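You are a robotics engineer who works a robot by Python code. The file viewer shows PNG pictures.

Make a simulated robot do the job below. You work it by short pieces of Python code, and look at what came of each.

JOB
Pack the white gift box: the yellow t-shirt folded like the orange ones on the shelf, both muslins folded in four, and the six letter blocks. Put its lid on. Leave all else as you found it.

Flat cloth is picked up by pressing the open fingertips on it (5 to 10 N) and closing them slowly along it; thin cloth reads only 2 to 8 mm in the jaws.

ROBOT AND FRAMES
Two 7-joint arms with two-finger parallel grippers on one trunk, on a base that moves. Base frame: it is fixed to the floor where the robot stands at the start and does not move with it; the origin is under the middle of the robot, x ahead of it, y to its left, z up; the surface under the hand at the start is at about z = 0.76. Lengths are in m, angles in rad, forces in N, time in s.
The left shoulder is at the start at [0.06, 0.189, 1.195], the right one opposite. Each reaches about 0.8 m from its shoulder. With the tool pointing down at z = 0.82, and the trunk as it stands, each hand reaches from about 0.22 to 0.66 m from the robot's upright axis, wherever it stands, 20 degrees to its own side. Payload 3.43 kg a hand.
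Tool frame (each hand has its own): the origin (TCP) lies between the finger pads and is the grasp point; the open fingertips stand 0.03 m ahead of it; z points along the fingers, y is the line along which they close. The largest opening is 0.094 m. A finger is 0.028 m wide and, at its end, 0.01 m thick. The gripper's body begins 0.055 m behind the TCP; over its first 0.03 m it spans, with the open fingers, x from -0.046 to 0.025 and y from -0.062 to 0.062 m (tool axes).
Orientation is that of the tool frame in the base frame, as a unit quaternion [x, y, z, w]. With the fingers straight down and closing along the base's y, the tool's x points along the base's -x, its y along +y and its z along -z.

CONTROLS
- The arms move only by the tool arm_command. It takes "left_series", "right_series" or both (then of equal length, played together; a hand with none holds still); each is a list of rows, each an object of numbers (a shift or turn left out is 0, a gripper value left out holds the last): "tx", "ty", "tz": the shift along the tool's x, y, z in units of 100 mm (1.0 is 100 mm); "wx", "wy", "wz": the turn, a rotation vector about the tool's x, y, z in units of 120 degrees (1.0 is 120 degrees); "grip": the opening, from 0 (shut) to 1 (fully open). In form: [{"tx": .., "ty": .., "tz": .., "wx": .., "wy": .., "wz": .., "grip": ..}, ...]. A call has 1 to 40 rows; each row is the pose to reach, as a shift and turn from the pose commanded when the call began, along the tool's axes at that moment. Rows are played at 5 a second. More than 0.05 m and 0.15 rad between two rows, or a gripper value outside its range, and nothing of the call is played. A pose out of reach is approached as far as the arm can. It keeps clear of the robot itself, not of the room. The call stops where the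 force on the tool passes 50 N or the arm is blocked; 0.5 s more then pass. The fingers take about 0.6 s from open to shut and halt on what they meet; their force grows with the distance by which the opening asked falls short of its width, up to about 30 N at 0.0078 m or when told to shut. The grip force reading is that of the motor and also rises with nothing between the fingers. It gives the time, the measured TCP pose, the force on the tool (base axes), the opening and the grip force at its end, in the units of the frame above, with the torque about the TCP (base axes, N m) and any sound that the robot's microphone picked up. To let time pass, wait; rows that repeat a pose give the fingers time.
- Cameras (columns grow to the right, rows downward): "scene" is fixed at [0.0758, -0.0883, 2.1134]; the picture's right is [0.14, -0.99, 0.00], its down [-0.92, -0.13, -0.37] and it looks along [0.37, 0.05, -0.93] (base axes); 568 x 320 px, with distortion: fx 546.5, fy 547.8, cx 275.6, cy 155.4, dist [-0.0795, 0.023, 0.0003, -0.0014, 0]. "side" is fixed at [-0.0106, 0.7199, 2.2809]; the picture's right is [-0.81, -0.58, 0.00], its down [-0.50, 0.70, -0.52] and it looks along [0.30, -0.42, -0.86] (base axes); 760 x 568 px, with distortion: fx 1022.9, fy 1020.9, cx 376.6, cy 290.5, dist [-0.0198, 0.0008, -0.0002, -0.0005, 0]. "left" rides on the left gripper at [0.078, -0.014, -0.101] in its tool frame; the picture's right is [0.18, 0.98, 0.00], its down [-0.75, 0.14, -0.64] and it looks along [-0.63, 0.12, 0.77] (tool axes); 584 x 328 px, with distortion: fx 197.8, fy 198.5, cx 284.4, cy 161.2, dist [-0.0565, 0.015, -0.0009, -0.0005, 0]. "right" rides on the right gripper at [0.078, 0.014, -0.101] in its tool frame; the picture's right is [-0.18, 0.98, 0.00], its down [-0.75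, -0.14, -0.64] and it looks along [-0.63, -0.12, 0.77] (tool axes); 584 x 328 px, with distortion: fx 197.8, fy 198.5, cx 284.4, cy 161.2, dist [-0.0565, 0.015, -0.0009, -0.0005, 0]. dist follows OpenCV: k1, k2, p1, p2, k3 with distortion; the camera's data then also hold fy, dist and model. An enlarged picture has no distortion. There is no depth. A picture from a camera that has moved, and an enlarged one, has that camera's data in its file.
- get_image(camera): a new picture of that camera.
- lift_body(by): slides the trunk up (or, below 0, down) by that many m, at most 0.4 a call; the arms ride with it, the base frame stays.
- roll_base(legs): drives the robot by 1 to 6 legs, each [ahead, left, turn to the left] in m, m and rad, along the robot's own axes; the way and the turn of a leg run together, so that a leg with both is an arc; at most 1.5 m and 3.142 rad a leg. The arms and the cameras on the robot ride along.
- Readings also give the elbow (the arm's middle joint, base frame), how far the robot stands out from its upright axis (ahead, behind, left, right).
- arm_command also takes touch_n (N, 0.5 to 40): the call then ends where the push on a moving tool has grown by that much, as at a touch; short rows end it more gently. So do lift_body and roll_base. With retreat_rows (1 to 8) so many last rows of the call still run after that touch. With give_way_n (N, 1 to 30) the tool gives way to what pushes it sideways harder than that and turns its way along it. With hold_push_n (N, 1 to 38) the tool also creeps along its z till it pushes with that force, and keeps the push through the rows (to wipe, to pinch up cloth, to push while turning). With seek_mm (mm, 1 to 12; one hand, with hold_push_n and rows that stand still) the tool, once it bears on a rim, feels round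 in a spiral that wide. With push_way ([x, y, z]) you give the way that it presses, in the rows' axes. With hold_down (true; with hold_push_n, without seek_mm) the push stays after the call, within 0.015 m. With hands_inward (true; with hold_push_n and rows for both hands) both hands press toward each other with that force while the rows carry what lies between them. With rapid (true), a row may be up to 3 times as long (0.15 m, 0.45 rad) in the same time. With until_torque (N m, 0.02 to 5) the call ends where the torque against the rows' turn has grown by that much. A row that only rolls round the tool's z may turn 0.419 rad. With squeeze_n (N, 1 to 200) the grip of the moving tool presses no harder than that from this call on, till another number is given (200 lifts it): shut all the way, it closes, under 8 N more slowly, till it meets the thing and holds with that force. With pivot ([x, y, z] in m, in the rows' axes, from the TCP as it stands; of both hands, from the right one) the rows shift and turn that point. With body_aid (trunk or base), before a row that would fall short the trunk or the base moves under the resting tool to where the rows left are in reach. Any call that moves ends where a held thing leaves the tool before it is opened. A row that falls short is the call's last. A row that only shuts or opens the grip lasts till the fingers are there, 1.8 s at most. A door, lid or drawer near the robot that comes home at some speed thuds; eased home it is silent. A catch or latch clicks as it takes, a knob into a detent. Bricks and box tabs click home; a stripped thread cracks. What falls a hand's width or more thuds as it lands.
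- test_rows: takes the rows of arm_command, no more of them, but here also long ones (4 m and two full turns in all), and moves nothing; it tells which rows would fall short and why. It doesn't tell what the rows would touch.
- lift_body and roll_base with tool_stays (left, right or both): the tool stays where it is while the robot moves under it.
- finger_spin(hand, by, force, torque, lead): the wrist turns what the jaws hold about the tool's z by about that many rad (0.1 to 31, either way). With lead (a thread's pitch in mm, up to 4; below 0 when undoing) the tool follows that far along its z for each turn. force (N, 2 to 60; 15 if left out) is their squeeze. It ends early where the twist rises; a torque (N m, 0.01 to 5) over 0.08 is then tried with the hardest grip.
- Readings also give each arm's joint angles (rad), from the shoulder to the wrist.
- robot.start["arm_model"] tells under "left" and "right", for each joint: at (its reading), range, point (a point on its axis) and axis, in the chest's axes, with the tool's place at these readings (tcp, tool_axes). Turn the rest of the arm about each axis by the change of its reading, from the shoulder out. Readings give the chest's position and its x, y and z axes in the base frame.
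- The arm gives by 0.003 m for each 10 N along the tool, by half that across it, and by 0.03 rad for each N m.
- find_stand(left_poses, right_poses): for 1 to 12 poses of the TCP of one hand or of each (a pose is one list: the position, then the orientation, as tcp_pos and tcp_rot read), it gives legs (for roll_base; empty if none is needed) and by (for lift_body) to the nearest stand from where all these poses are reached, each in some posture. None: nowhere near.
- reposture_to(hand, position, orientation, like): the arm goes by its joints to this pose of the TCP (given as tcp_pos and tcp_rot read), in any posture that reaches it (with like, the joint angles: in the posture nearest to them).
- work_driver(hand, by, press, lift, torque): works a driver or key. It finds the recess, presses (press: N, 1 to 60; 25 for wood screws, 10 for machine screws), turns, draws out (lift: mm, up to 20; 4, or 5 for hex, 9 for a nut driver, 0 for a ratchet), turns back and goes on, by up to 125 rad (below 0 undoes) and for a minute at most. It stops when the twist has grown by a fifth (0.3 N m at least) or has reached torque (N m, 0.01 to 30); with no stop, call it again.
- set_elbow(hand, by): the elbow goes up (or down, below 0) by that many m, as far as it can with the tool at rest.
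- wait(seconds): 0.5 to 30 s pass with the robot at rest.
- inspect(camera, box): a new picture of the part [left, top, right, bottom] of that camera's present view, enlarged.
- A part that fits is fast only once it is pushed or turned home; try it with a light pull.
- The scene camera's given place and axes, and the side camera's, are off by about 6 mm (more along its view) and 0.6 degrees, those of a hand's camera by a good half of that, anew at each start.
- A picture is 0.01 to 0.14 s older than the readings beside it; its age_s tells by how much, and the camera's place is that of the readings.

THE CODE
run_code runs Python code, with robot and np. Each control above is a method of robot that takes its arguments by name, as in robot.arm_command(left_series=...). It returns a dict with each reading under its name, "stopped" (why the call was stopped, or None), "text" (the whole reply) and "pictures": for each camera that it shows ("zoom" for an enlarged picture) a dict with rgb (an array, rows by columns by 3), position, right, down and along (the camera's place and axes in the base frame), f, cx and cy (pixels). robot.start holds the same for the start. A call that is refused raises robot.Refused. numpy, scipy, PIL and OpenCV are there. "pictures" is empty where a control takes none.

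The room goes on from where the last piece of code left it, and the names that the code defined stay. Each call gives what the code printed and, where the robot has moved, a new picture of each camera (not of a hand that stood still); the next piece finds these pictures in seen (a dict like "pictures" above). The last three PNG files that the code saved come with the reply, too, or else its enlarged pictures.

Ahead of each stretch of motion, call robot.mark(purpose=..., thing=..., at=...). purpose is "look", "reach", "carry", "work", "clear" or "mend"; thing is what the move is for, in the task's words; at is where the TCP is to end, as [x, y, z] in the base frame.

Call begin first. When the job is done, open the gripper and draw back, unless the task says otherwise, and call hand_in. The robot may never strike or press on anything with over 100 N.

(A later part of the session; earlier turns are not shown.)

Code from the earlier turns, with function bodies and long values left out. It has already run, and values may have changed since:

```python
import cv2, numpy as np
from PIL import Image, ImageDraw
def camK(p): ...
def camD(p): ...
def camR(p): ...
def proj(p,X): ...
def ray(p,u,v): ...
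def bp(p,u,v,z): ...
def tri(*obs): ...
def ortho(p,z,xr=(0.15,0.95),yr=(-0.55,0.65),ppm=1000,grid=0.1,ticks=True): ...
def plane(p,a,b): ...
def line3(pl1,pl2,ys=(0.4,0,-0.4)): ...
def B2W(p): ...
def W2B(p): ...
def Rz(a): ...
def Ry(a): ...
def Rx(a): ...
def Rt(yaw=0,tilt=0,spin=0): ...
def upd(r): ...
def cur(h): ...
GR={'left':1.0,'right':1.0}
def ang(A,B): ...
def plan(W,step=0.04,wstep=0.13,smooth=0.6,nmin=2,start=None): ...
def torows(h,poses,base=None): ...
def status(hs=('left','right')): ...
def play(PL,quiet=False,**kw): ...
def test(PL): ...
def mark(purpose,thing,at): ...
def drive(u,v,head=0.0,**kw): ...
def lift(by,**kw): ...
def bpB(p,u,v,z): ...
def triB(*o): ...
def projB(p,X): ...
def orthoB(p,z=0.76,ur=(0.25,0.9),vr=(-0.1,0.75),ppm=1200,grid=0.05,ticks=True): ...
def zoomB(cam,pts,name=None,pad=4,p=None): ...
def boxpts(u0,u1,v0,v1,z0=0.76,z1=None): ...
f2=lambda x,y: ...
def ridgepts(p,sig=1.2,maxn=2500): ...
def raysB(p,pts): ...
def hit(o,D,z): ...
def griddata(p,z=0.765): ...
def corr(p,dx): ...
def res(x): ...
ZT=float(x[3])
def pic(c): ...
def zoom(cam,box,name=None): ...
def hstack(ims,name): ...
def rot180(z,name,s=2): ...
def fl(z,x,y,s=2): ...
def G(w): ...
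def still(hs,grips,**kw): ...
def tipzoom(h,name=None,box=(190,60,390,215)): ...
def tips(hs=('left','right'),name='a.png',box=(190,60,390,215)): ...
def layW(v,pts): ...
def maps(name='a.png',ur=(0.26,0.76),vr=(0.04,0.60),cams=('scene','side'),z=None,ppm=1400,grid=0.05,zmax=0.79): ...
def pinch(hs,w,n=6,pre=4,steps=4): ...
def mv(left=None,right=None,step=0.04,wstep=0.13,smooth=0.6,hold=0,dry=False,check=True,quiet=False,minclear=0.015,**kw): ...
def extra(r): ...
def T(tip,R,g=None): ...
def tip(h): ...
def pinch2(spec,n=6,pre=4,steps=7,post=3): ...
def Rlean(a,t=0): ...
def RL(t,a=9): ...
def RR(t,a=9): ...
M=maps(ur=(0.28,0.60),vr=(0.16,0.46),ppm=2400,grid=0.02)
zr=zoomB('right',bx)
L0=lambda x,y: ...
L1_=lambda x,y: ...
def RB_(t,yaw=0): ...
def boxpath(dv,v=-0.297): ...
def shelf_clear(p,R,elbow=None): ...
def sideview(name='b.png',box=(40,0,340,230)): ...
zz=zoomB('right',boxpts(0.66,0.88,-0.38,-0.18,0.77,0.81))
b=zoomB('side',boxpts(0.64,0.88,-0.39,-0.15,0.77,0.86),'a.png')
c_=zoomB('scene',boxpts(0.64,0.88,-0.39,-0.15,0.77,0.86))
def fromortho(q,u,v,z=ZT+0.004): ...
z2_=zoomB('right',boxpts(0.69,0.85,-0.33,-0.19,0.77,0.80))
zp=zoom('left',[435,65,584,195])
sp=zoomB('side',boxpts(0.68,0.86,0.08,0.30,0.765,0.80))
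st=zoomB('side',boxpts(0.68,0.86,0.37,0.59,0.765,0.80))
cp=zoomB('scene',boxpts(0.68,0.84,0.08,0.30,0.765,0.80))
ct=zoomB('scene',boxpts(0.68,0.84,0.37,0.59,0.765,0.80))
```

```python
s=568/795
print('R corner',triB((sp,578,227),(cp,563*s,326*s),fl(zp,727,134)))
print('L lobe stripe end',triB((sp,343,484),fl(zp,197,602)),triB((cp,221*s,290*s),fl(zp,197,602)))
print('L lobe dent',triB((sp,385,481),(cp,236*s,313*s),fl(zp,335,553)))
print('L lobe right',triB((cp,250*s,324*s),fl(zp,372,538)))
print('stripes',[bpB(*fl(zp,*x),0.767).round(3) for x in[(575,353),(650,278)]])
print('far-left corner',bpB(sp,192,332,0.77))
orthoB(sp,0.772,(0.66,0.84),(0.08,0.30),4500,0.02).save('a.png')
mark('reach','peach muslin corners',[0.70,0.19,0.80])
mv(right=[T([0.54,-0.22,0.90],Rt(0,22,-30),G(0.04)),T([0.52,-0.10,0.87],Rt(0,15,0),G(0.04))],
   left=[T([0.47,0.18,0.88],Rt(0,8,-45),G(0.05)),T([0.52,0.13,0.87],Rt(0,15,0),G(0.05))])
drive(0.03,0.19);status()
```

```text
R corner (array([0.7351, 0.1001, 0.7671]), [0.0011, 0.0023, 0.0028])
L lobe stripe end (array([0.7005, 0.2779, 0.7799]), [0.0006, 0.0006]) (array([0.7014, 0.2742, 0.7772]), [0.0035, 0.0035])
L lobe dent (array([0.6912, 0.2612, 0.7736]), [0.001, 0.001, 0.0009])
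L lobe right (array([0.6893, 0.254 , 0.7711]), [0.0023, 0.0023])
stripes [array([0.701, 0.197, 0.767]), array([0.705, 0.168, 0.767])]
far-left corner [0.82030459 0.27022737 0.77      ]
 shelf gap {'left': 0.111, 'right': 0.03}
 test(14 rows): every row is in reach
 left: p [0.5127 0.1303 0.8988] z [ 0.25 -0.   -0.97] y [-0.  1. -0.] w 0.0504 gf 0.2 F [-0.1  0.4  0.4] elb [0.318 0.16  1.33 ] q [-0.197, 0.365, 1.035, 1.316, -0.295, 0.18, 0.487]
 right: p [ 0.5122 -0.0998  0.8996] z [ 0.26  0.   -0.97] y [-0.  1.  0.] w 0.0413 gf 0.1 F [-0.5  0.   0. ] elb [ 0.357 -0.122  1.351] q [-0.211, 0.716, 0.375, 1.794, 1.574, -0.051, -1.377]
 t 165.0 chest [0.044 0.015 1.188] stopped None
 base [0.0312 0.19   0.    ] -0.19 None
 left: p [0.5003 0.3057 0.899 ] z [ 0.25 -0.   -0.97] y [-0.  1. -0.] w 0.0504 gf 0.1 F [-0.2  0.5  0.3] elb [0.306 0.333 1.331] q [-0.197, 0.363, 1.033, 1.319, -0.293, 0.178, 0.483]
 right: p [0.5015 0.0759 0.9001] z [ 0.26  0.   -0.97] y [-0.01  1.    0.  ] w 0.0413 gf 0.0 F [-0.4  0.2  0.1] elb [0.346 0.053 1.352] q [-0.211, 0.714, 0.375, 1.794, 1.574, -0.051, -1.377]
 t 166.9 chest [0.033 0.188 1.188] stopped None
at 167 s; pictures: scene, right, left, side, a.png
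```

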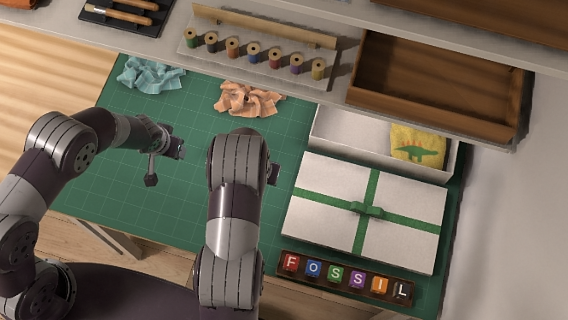

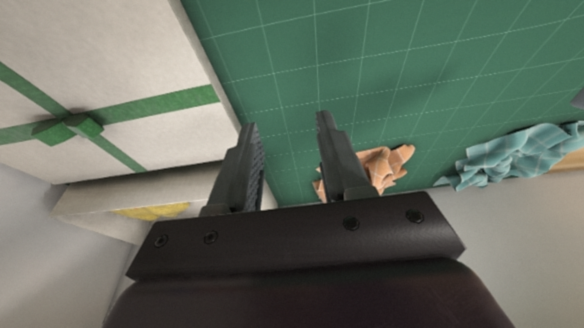

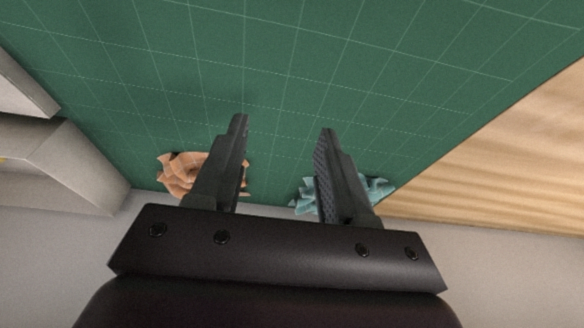

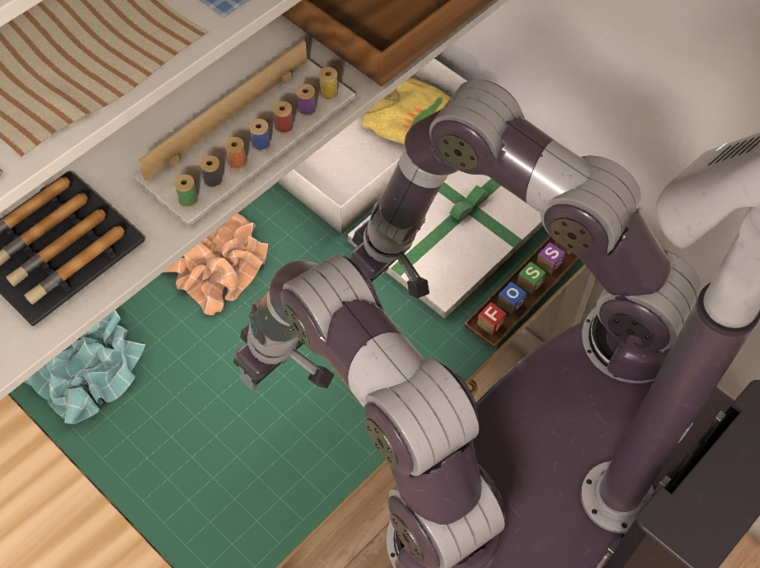

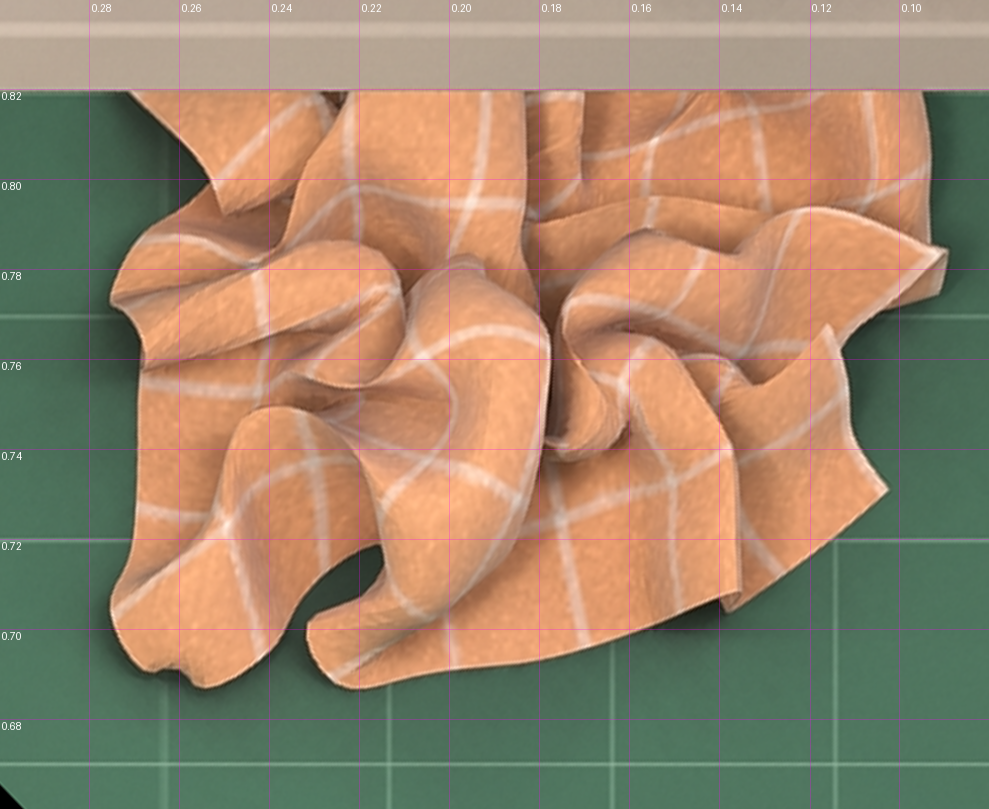

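```python
RA=Rt(0,31,0)
WL=[T([0.66,0.272,0.825],RA,G(0.038)),T([0.700,0.268,0.805],RA),T([0.702,0.268,0.777],RA)]
WR=[T([0.69,0.102,0.825],RA,G(0.034)),T([0.736,0.106,0.80],RA),T([0.738,0.106,0.777],RA)]
mv(left=WL,right=WR,step=0.03,smooth=0.4)
tips(box=(190,50,390,200))
```

```text
shelf gap {'left': 0.06, 'right': 0.046}
 test(10 rows): every row is in reach
 left: p [0.6873 0.2676 0.8022] z [ 0.51  0.   -0.86] y [0. 1. 0.] w 0.0394 gf 0.1 F [-0.1  0.2  0.4] elb [0.373 0.313 1.153] q [-0.218, 1.25, 0.661, 0.475, -0.473, 0.248, 0.644]
 right: p [0.7236 0.1047 0.8022] z [ 0.51 -0.   -0.86] y [ 0.  1. -0.] w 0.0353 gf 0.1 F [-0.4  0.2  0.2] elb [0.403 0.062 1.146] q [-0.202, 1.717, -0.241, 0.873, 2.744, -0.279, -2.581]
 t 169.7 chest [0.035 0.186 1.188] stopped None
at 170 s; pictures: scene, right, left, side, a.png
```

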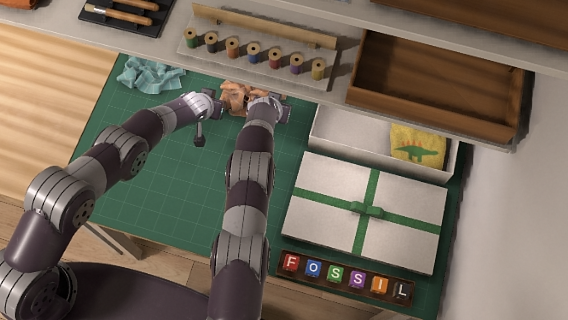

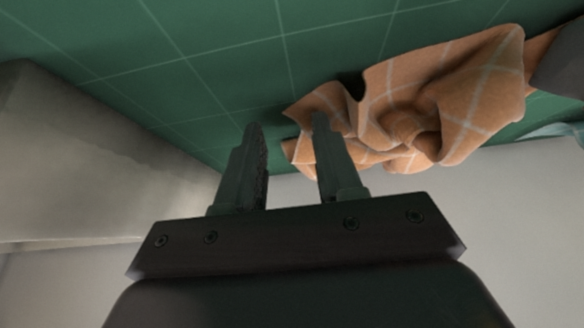

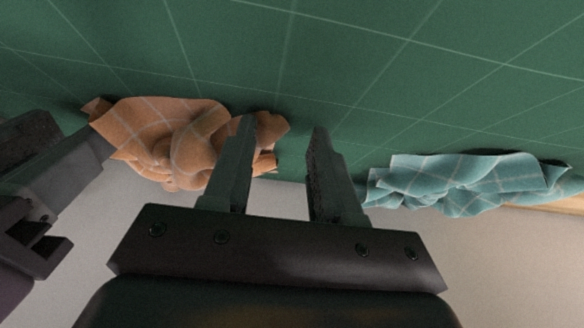

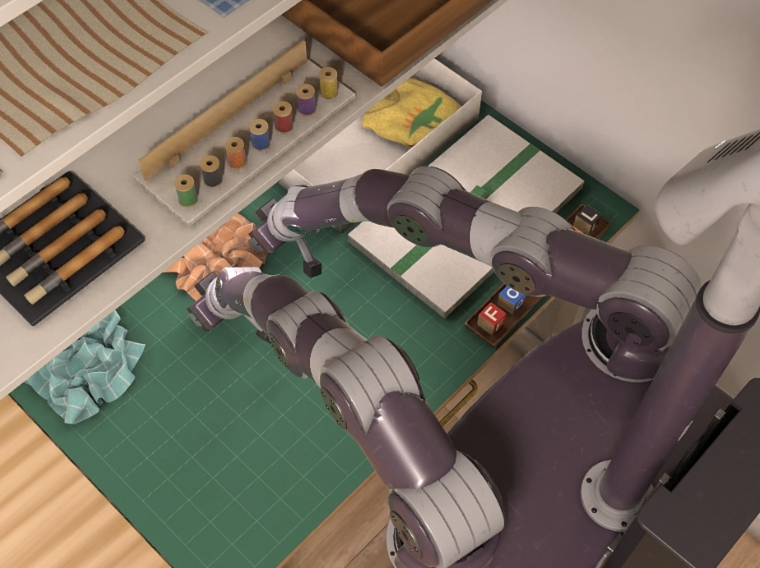

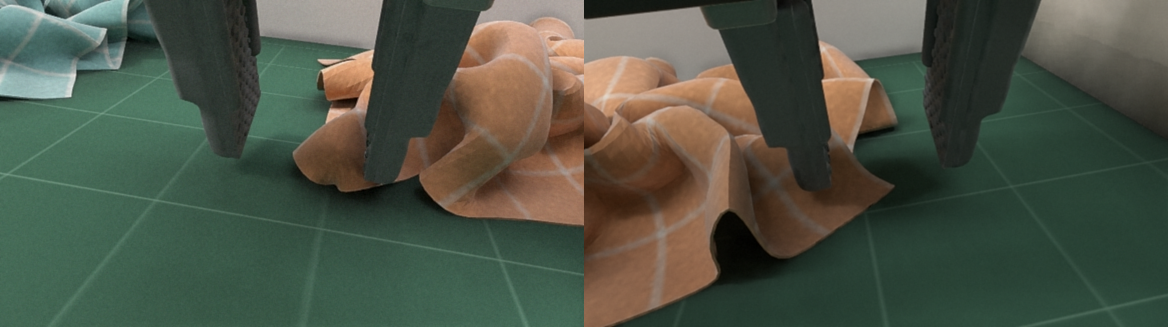

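```python
def mus_paths(vc=0.19,hw=0.10,sp=60):
    L=[T([0.66,0.26,0.81],RA,0),T([0.55,0.275,0.87],Rt(0,22,20),0),T([0.46,vc+hw-0.01,0.97],Rt(0,8,45),0),T([0.42,vc+hw,1.04],Rt(0,0,sp),0)]
    R=[T([0.68,0.115,0.81],RA,0),T([0.555,0.105,0.87],Rt(0,22,-20),0),T([0.46,vc-hw+0.01,0.97],Rt(0,8,-45),0),T([0.42,vc-hw,1.04],Rt(0,0,-sp),0)]
    lay=[(0.33,1.01),(0.36,0.975),(0.45,0.90),(0.53,0.82),(0.58,0.775)]
    L2=[T([u,vc+hw,z],Rt(0,0,sp),0) for u,z in lay];R2=[T([u,vc-hw,z],Rt(0,0,-sp),0) for u,z in lay]
    return L,R,L2,R2
L,R,L2,R2=mus_paths()
mv(left=L,right=R,dry=True,step=0.03)
mv(left=L+L2,right=R+R2,dry=True,step=0.03)
```

```text
shelf gap {'left': 0.078, 'right': 0.063}
 test(15 rows): right hand would fall short: row 12, 13, 14, 15 (row 12: joint 5 at its end (1 is at the shoulder); short by 0.027 m and 0.105 rad; another posture of the arm reaches the last pose; with body_aid the robot looks for a place from which the rows are in reach)
 shelf gap {'left': 0.053, 'right': 0.053}
 test(30 rows): right hand would fall short: row 12, 13, 14, 15, 16, 17, 18, 19, 20, 21, 22, 23, 24, 25, 26, 27, 28, 29, 30 (row 12: joint 5 at its end (1 is at the shoulder); short by 0.023 m and 0.087 rad; another posture of the arm reaches the last pose; with body_aid the robot looks for a place from which the rows are in reach)
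at 170 s; pictures: scene, side
```

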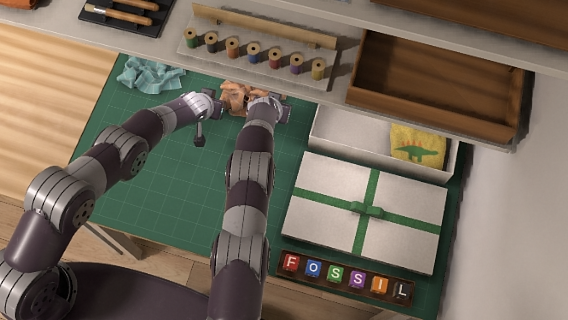

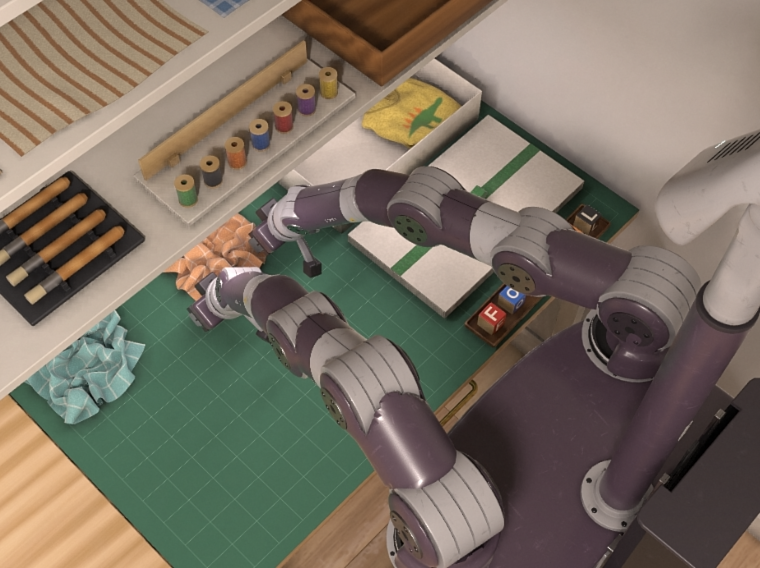

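```python
import itertools
def quiet_test(PL):
    n=len(next(iter(PL.values())))
    idx=list(range(n)) if n<=40 else [int(round(x)) for x in np.linspace(0,n-1,40)]
    return robot.test_rows(**{h+'_series':torows(h,[PL[h][i] for i in idx]) for h in PL})['text']
res_=[]
for (h2,t2),(h3,t3) in itertools.product([(10,31),(25,31),(20,38),(35,26),(0,22)],[(30,25),(45,20),(25,12),(60,15)]):
    R=[T([0.68,0.115,0.81],RA,0),T([0.59,0.105,0.85],Rt(h2,t2,-10-h2),0),T([0.52,0.10,0.90],Rt(h3,t3,-28-h3),0),T([0.46,0.10,0.97],Rt(h3,7,-45-h3),0),T([0.42,0.09,1.04],Rt(0,0,-60),0)]
    t=quiet_test(plan({'right':R},0.03,0.13))
    print((h2,t2),(h3,t3),t[:90])
```

```text
(10, 31) (30, 25) every row is in reach
(10, 31) (45, 20) every row is in reach
(10, 31) (25, 12) every row is in reach
(10, 31) (60, 15) every row is in reach
(25, 31) (30, 25) every row is in reach
(25, 31) (45, 20) every row is in reach
(25, 31) (25, 12) every row is in reach
(25, 31) (60, 15) every row is in reach
(20, 38) (30, 25) every row is in reach
(20, 38) (45, 20) every row is in reach
(20, 38) (25, 12) right hand would fall short: row 10 (row 10: the arm can't take that pose from this postur
(20, 38) (60, 15) every row is in reach
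(35, 26) (30, 25) every row is in reach
(35, 26) (45, 20) every row is in reach
(35, 26) (25, 12) every row is in reach
(35, 26) (60, 15) every row is in reach
(0, 22) (30, 25) every row is in reach
(0, 22) (45, 20) every row is in reach
(0, 22) (25, 12) right hand would fall short: row 9, 10, 11, 12, 13, 14, 15, 16 (row 9: joint 5 at its end 
(0, 22) (60, 15) right hand would fall short: row 7, 8, 9, 10, 11, 12, 13, 14, 15, 16 (row 7: the arm can't
at 170 s; pictures: scene, side
```

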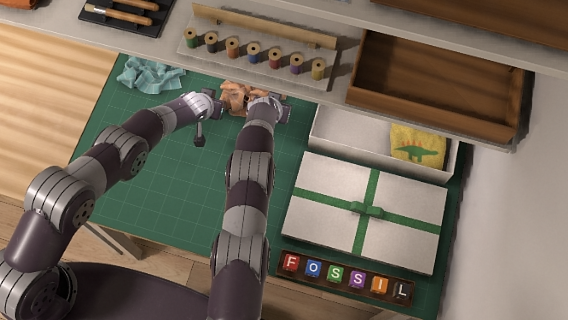

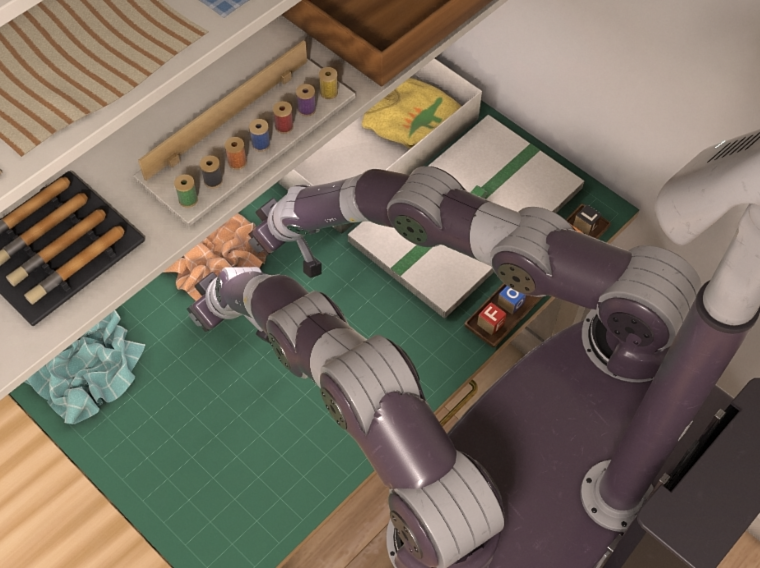

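```python
def pinch2(spec,n=6,pre=4,steps=7,post=3,down=False):
    ser={};kw={}
    for h,(w,d) in spec.items():
        p,R=cur(h);s=0 if d is None else np.sign(R[:,1]@np.array(d,float))
        rows=[{'grip':G(w)}]*pre
        for k in range(1,steps+1):
            f=k/steps;rows.append({'ty':float(s*f*(w-0.003)/2*10),'grip':G(w*(1-f))})
        rows+=[dict(rows[-1])]*post
        ser[h+'_series']=rows
        if down: kw['push_way']=[float(x) for x in R.T@np.array([0,0,-1.])]
    r=upd(robot.arm_command(**ser,hold_push_n=n,**kw));extra(r)
    for h in spec: GR[h]=0
    status(tuple(spec));print(' tips',{h:tip(h).round(4) for h in spec});return r
pinch2({'left':(0.038,[0,-1,0]),'right':(0.034,[0,1,0])},pre=5,down=True)
tips(box=(190,50,390,200))
```

```text
extra: {'left_mean force': [0.44, 2.45, 5.82], 'right_mean force': [-1.51, -2.11, 6.43]}
 left: p [0.6875 0.2504 0.7964] z [ 0.51  0.   -0.86] y [0. 1. 0.] w 0.0022 gf 30.5 F [-0.5  2.7  6.9] elb [0.372 0.304 1.141] q [-0.251, 1.314, 0.618, 0.428, -0.48, 0.284, 0.675]
 right: p [0.7227 0.1192 0.7951] z [ 0.52  0.   -0.85] y [0. 1. 0.] w 0.0019 gf 2.7 F [-0.4 -2.2  5.6] elb [0.399 0.069 1.131] q [-0.227, 1.765, -0.241, 0.798, 2.742, -0.304, -2.559]
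 t 173.0 chest [0.033 0.186 1.188] stopped None
 tips {'left': array([0.703 , 0.2505, 0.7707]), 'right': array([0.7383, 0.1193, 0.7695])}
at 173 s; pictures: scene, right, left, side, a.png
```

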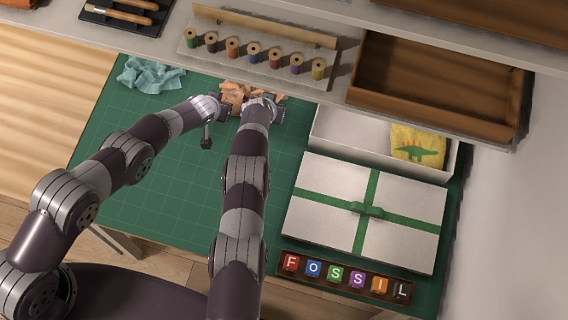

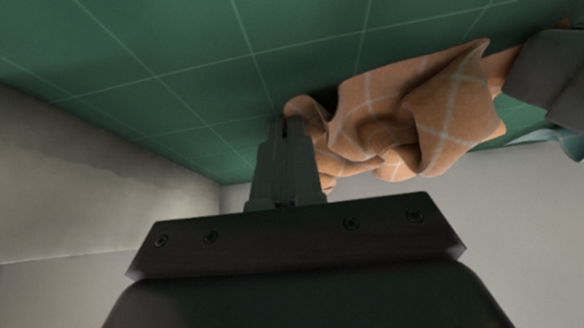

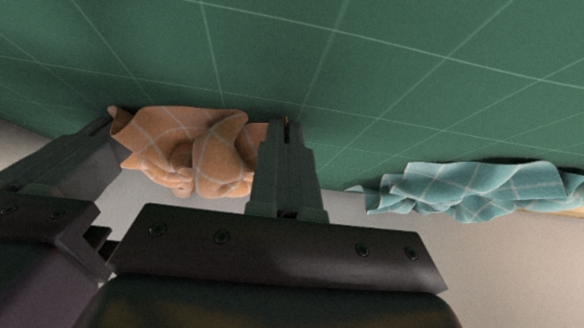

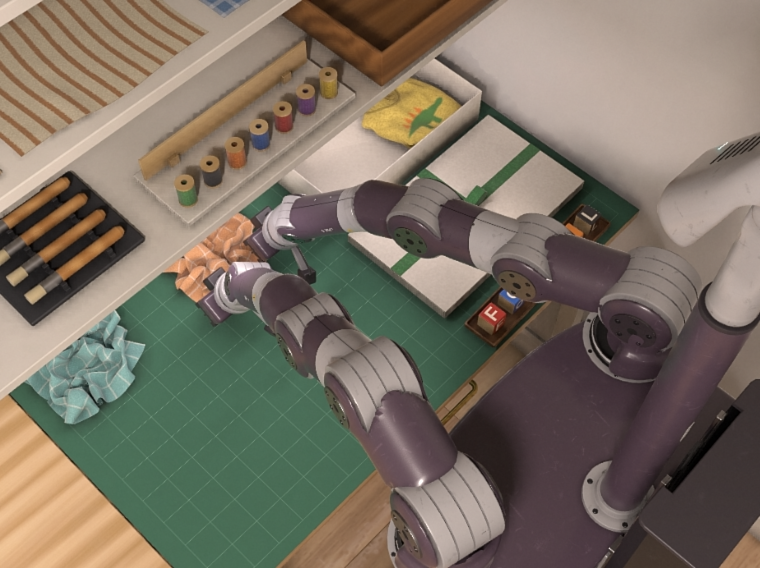

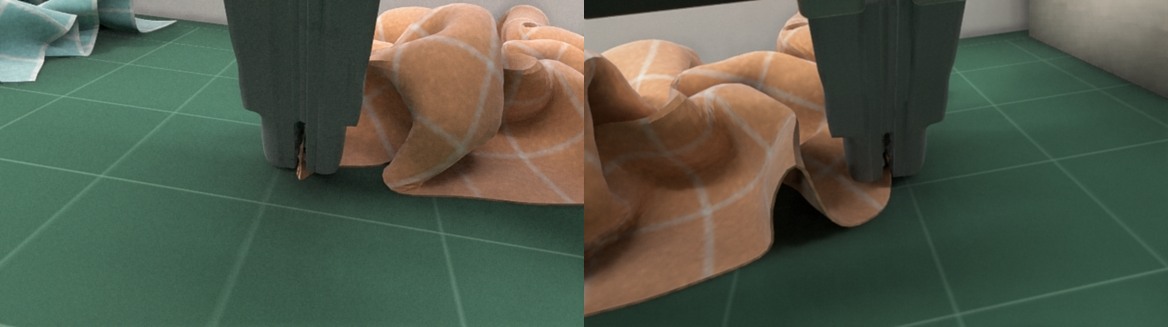

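```python
SP=40
L=[T([0.675,0.258,0.805],RA,0),T([0.59,0.272,0.85],Rt(-15,26,25),0),T([0.52,0.278,0.90],Rt(-30,17,50),0),T([0.46,0.283,0.97],Rt(-30,7,62),0),T([0.42,0.285,1.04],Rt(0,0,SP),0)]
R=[T([0.69,0.115,0.805],RA,0),T([0.59,0.105,0.85],Rt(25,31,-35),0),T([0.52,0.10,0.90],Rt(45,20,-65),0),T([0.46,0.10,0.97],Rt(45,7,-77),0),T([0.42,0.10,1.04],Rt(0,0,-SP),0)]
mark('work','peach muslin',[0.42,0.19,1.07])
mv(left=L,right=R,step=0.03)
bx=boxpts(0.38,0.48,0.06,0.32,0.78,1.05)
a=zoomB('scene',bx);b=zoomB('side',bx);hstack([Image.fromarray(a['rgb']),Image.fromarray(b['rgb'])],'a.png')
tips(name='b.png',box=(100,0,470,230))
```

```text
shelf gap {'left': 0.074, 'right': 0.065}
 test(16 rows): every row is in reach
 left: p [0.4189 0.2845 1.0664] z [ 0.   -0.01 -1.  ] y [-0.64  0.76 -0.01] w 0.0022 gf 30.0 F [0.  0.4 0.3] elb [0.21  0.343 1.44 ] q [-0.271, -0.068, 0.822, 1.607, 0.005, 0.775, 0.967]
 right: p [0.4209 0.1003 1.0686] z [-0. -0. -1.] y [ 0.64  0.77 -0.  ] w 0.0019 gf 2.9 F [-0.2 -0.  -0.2] elb [0.239 0.044 1.471] q [-0.302, 0.438, -0.086, 2.15, 0.0, 0.639, 0.997]
 t 177.8 chest [0.033 0.186 1.19 ] stopped None
at 180 s; pictures: scene, right, left, side, a.png, b.png
```

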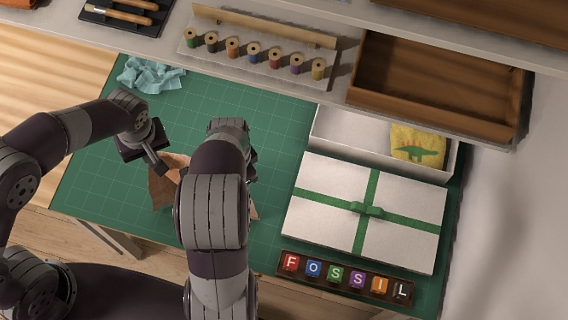

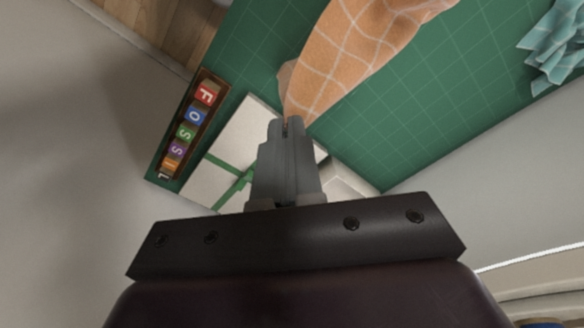

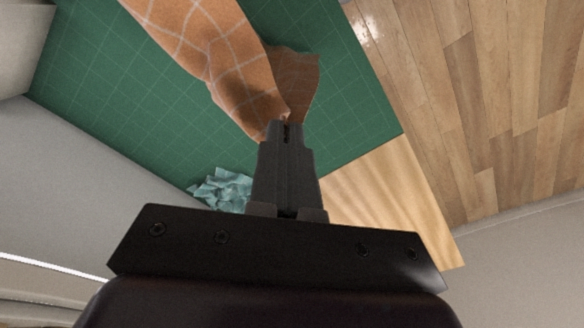

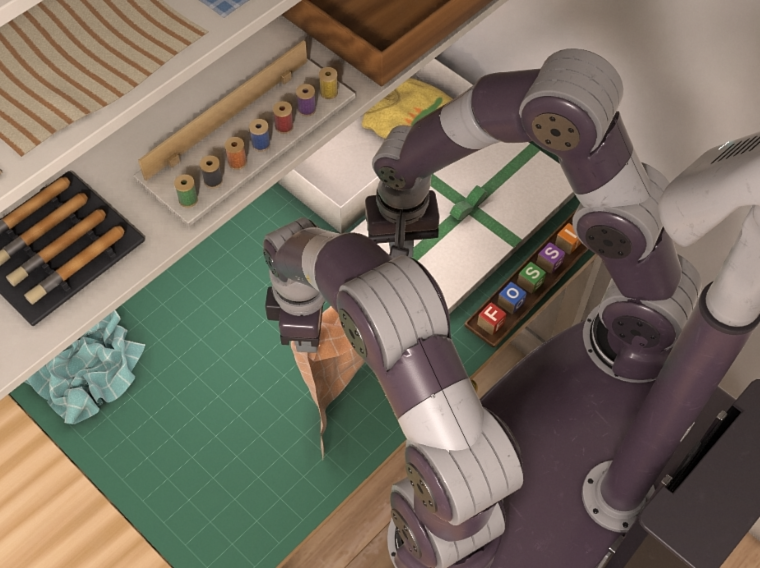

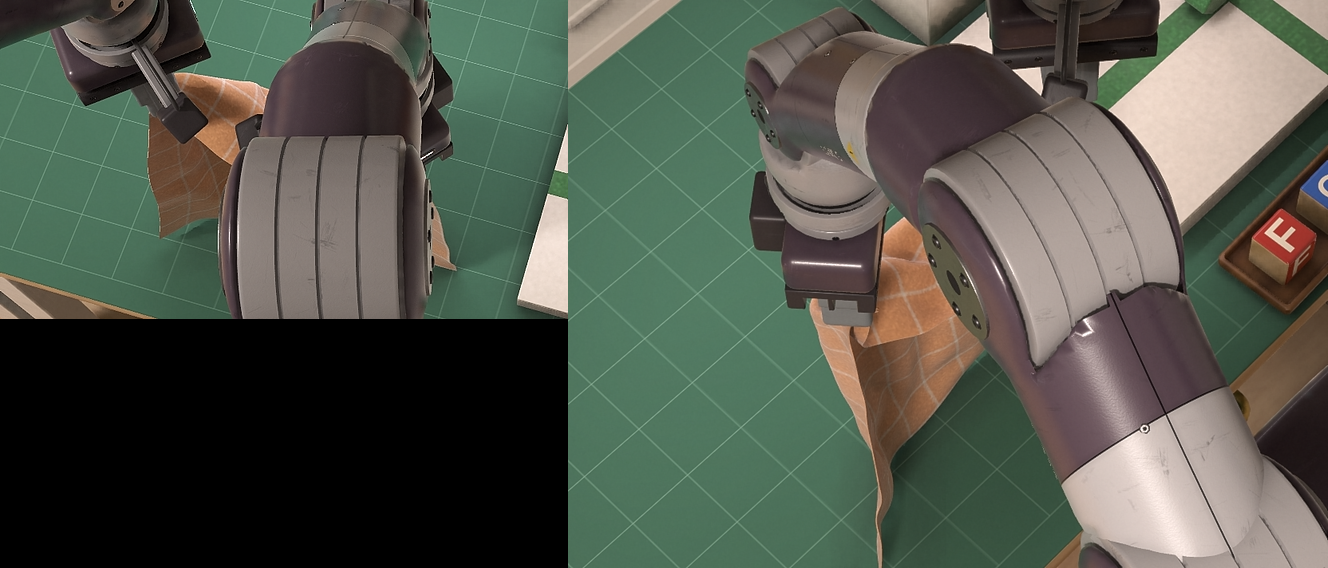

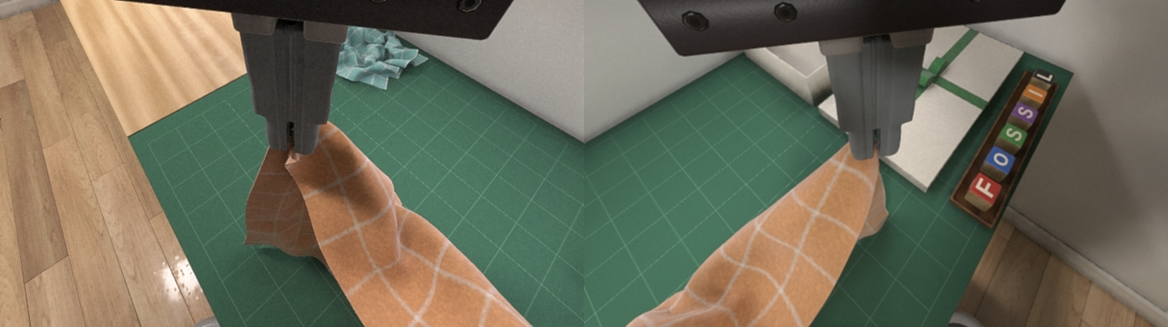

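```python
tl=zoom('left',(100,0,470,230));tr=zoom('right',(100,0,470,230))
print('BL',triB((pic('side'),323,459),(a,160,238),fl(tl,246,243,1)))
print('BR',triB((a,456,269),fl(tr,858-584,240,1)))
print(tip('left'),tip('right'))
hstack([Image.fromarray(pic(h)['rgb'][::-1,::-1]).resize((800,450),Image.LANCZOS) for h in('left','right')],'a.png')
```

```text
BL (array([0.3682, 0.3242, 0.7806]), [0.0009, 0.0026, 0.0024])
BR (array([0.481 , 0.0819, 0.5276]), [0.0007, 0.0007])
[0.41895997 0.28430183 1.03640054] [0.42092678 0.10020197 1.03860006]
at 180 s; pictures: a.png
```

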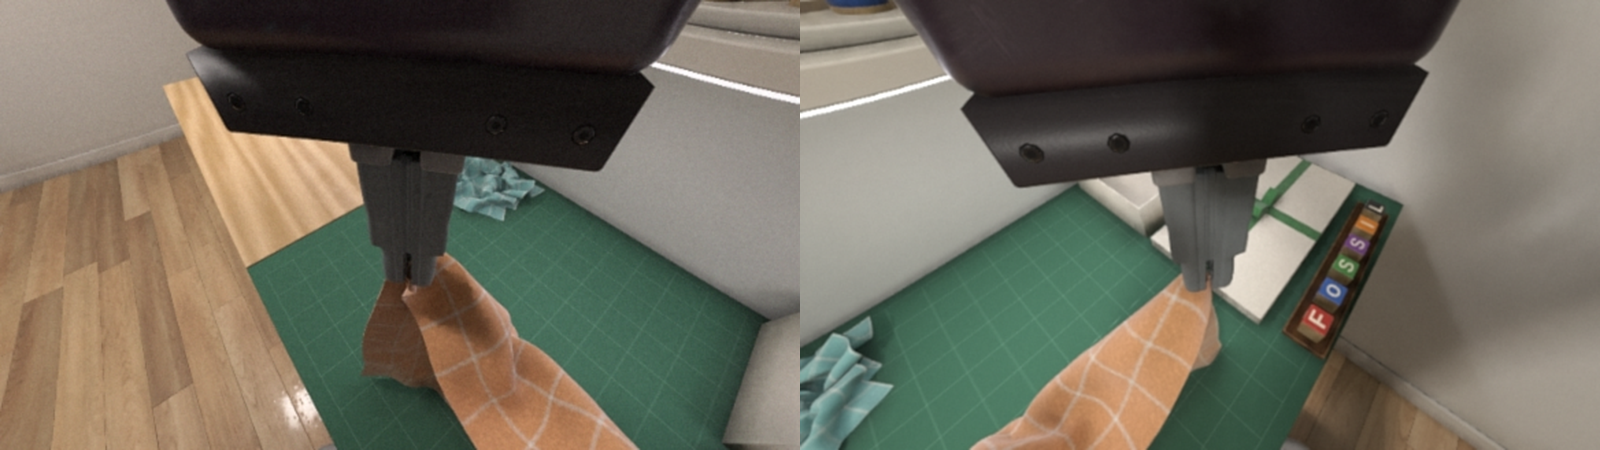

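```python
SP=65
mv(left=[T([0.41,0.308,1.055],Rt(0,0,SP),0)],right=[T([0.41,0.077,1.055],Rt(0,0,-SP),0)],step=0.008,touch_n=1.5)
print(np.linalg.norm(tip('left')-tip('right')))
a=zoomB('scene',bx);b=zoomB('side',bx);hstack([Image.fromarray(a['rgb']),Image.fromarray(b['rgb'])],'a.png')
tips(name='b.png',box=(100,0,470,230))
```

```text
shelf gap {'left': 0.124, 'right': 0.122}
 test(5 rows): every row is in reach
 left: p [0.4104 0.3077 1.0852] z [-0.  0. -1.] y [-0.9   0.43  0.  ] w 0.0022 gf 30.1 F [-0.   0.2  0.1] elb [0.199 0.352 1.459] q [-0.211, -0.065, 0.681, 1.745, -0.002, 0.782, 1.344]
 right: p [0.4116 0.0772 1.0849] z [-0.  0. -1.] y [ 0.91  0.42 -0.  ] w 0.0019 gf 3.2 F [-0.1 -0.  -0.1] elb [0.222 0.03  1.482] q [-0.243, 0.36, -0.072, 2.185, 0.003, 0.672, 1.375]
 t 182.3 chest [0.033 0.187 1.191] stopped None
0.2304716486046005
at 183 s; pictures: scene, right, left, side, a.png, b.png
```

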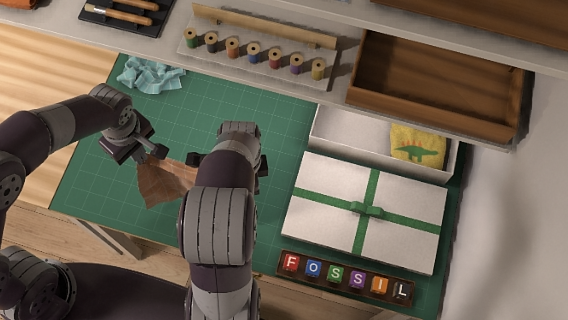

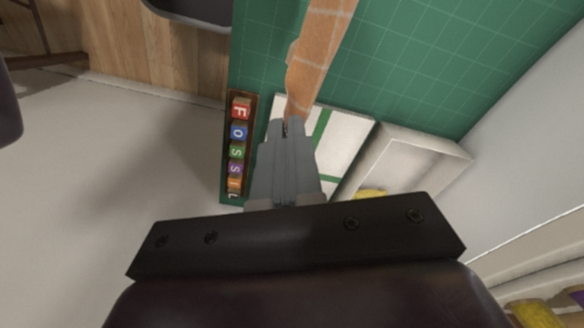

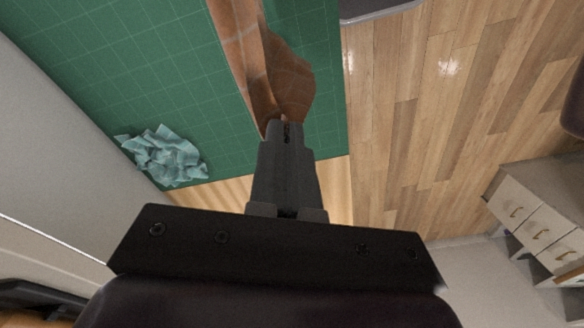

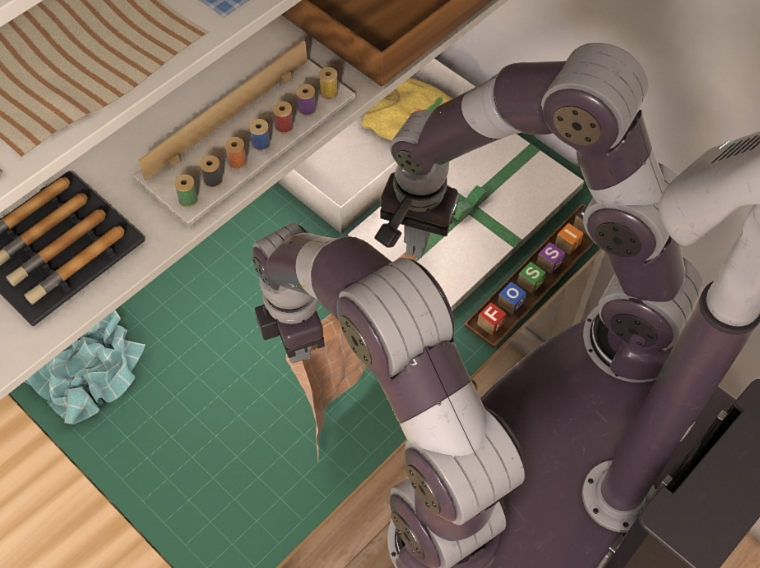

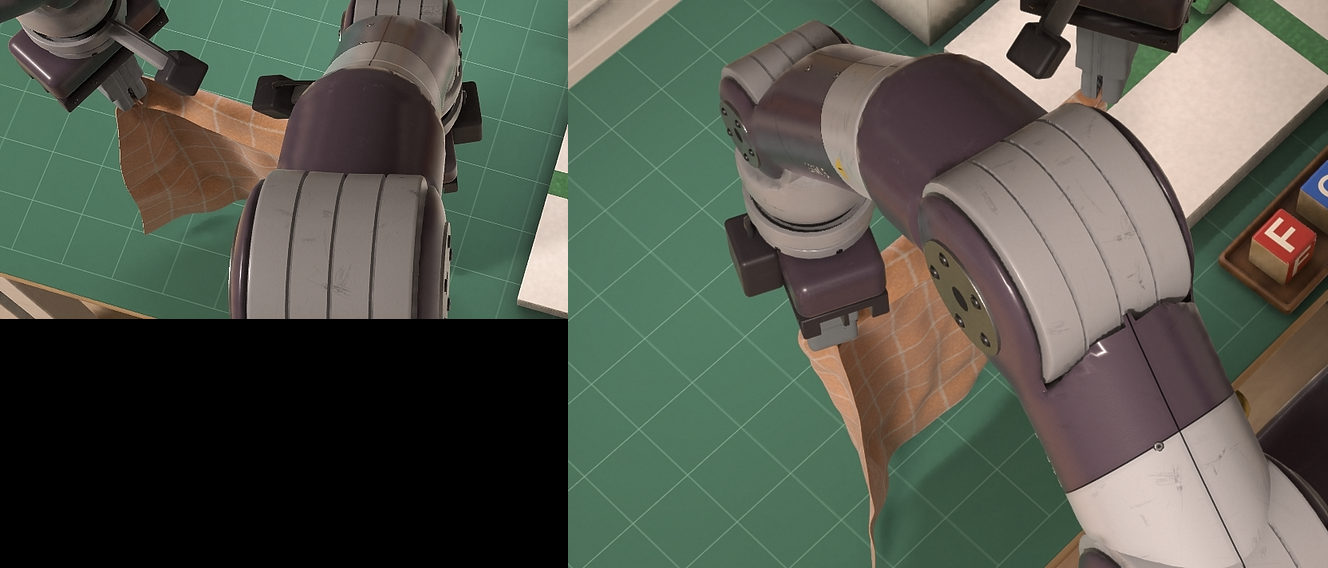

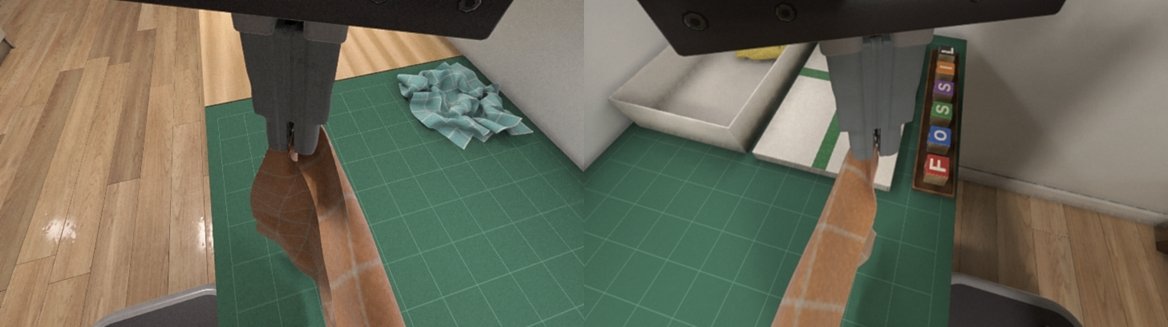

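```python
lay=[(0.335,1.045,0.0),(0.335,1.005,0.002),(0.41,0.975,0.004),(0.50,0.89,0.005),(0.565,0.81,0.003),(0.588,0.774,0.0)]
L2=[T([u,0.308-d,z],Rt(0,0,SP),0) for u,z,d in lay];R2=[T([u,0.077+d,z],Rt(0,0,-SP),0) for u,z,d in lay]
mark('work','peach muslin',L2[-1][0])
mv(left=L2,right=R2,step=0.024)
M=maps(ur=(0.28,0.68),vr=(0.0,0.40),ppm=1900)
tips(name='b.png',box=(100,0,470,230))
```

```text
shelf gap {'left': 0.038, 'right': 0.038}
 test(21 rows): every row is in reach
 left: p [0.5877 0.3097 0.8067] z [ 0.  0. -1.] y [-0.91  0.42 -0.  ] w 0.0022 gf 29.5 F [-0.5 -0.1  6.9] elb [0.397 0.334 1.209] q [-0.134, 1.232, 0.333, 0.934, -0.007, 0.639, 1.279]
 right: p [0.5859 0.0754 0.8042] z [-0.01  0.   -1.  ] y [ 0.91  0.42 -0.01] w 0.0019 gf 2.9 F [-0.3  0.3  0.3] elb [0.405 0.047 1.214] q [-0.155, 1.381, 0.007, 1.154, 0.002, 0.604, 1.288]
 t 187.8 chest [0.034 0.186 1.19 ] stopped None
at 188 s; pictures: scene, right, left, side, a.png, b.png
```

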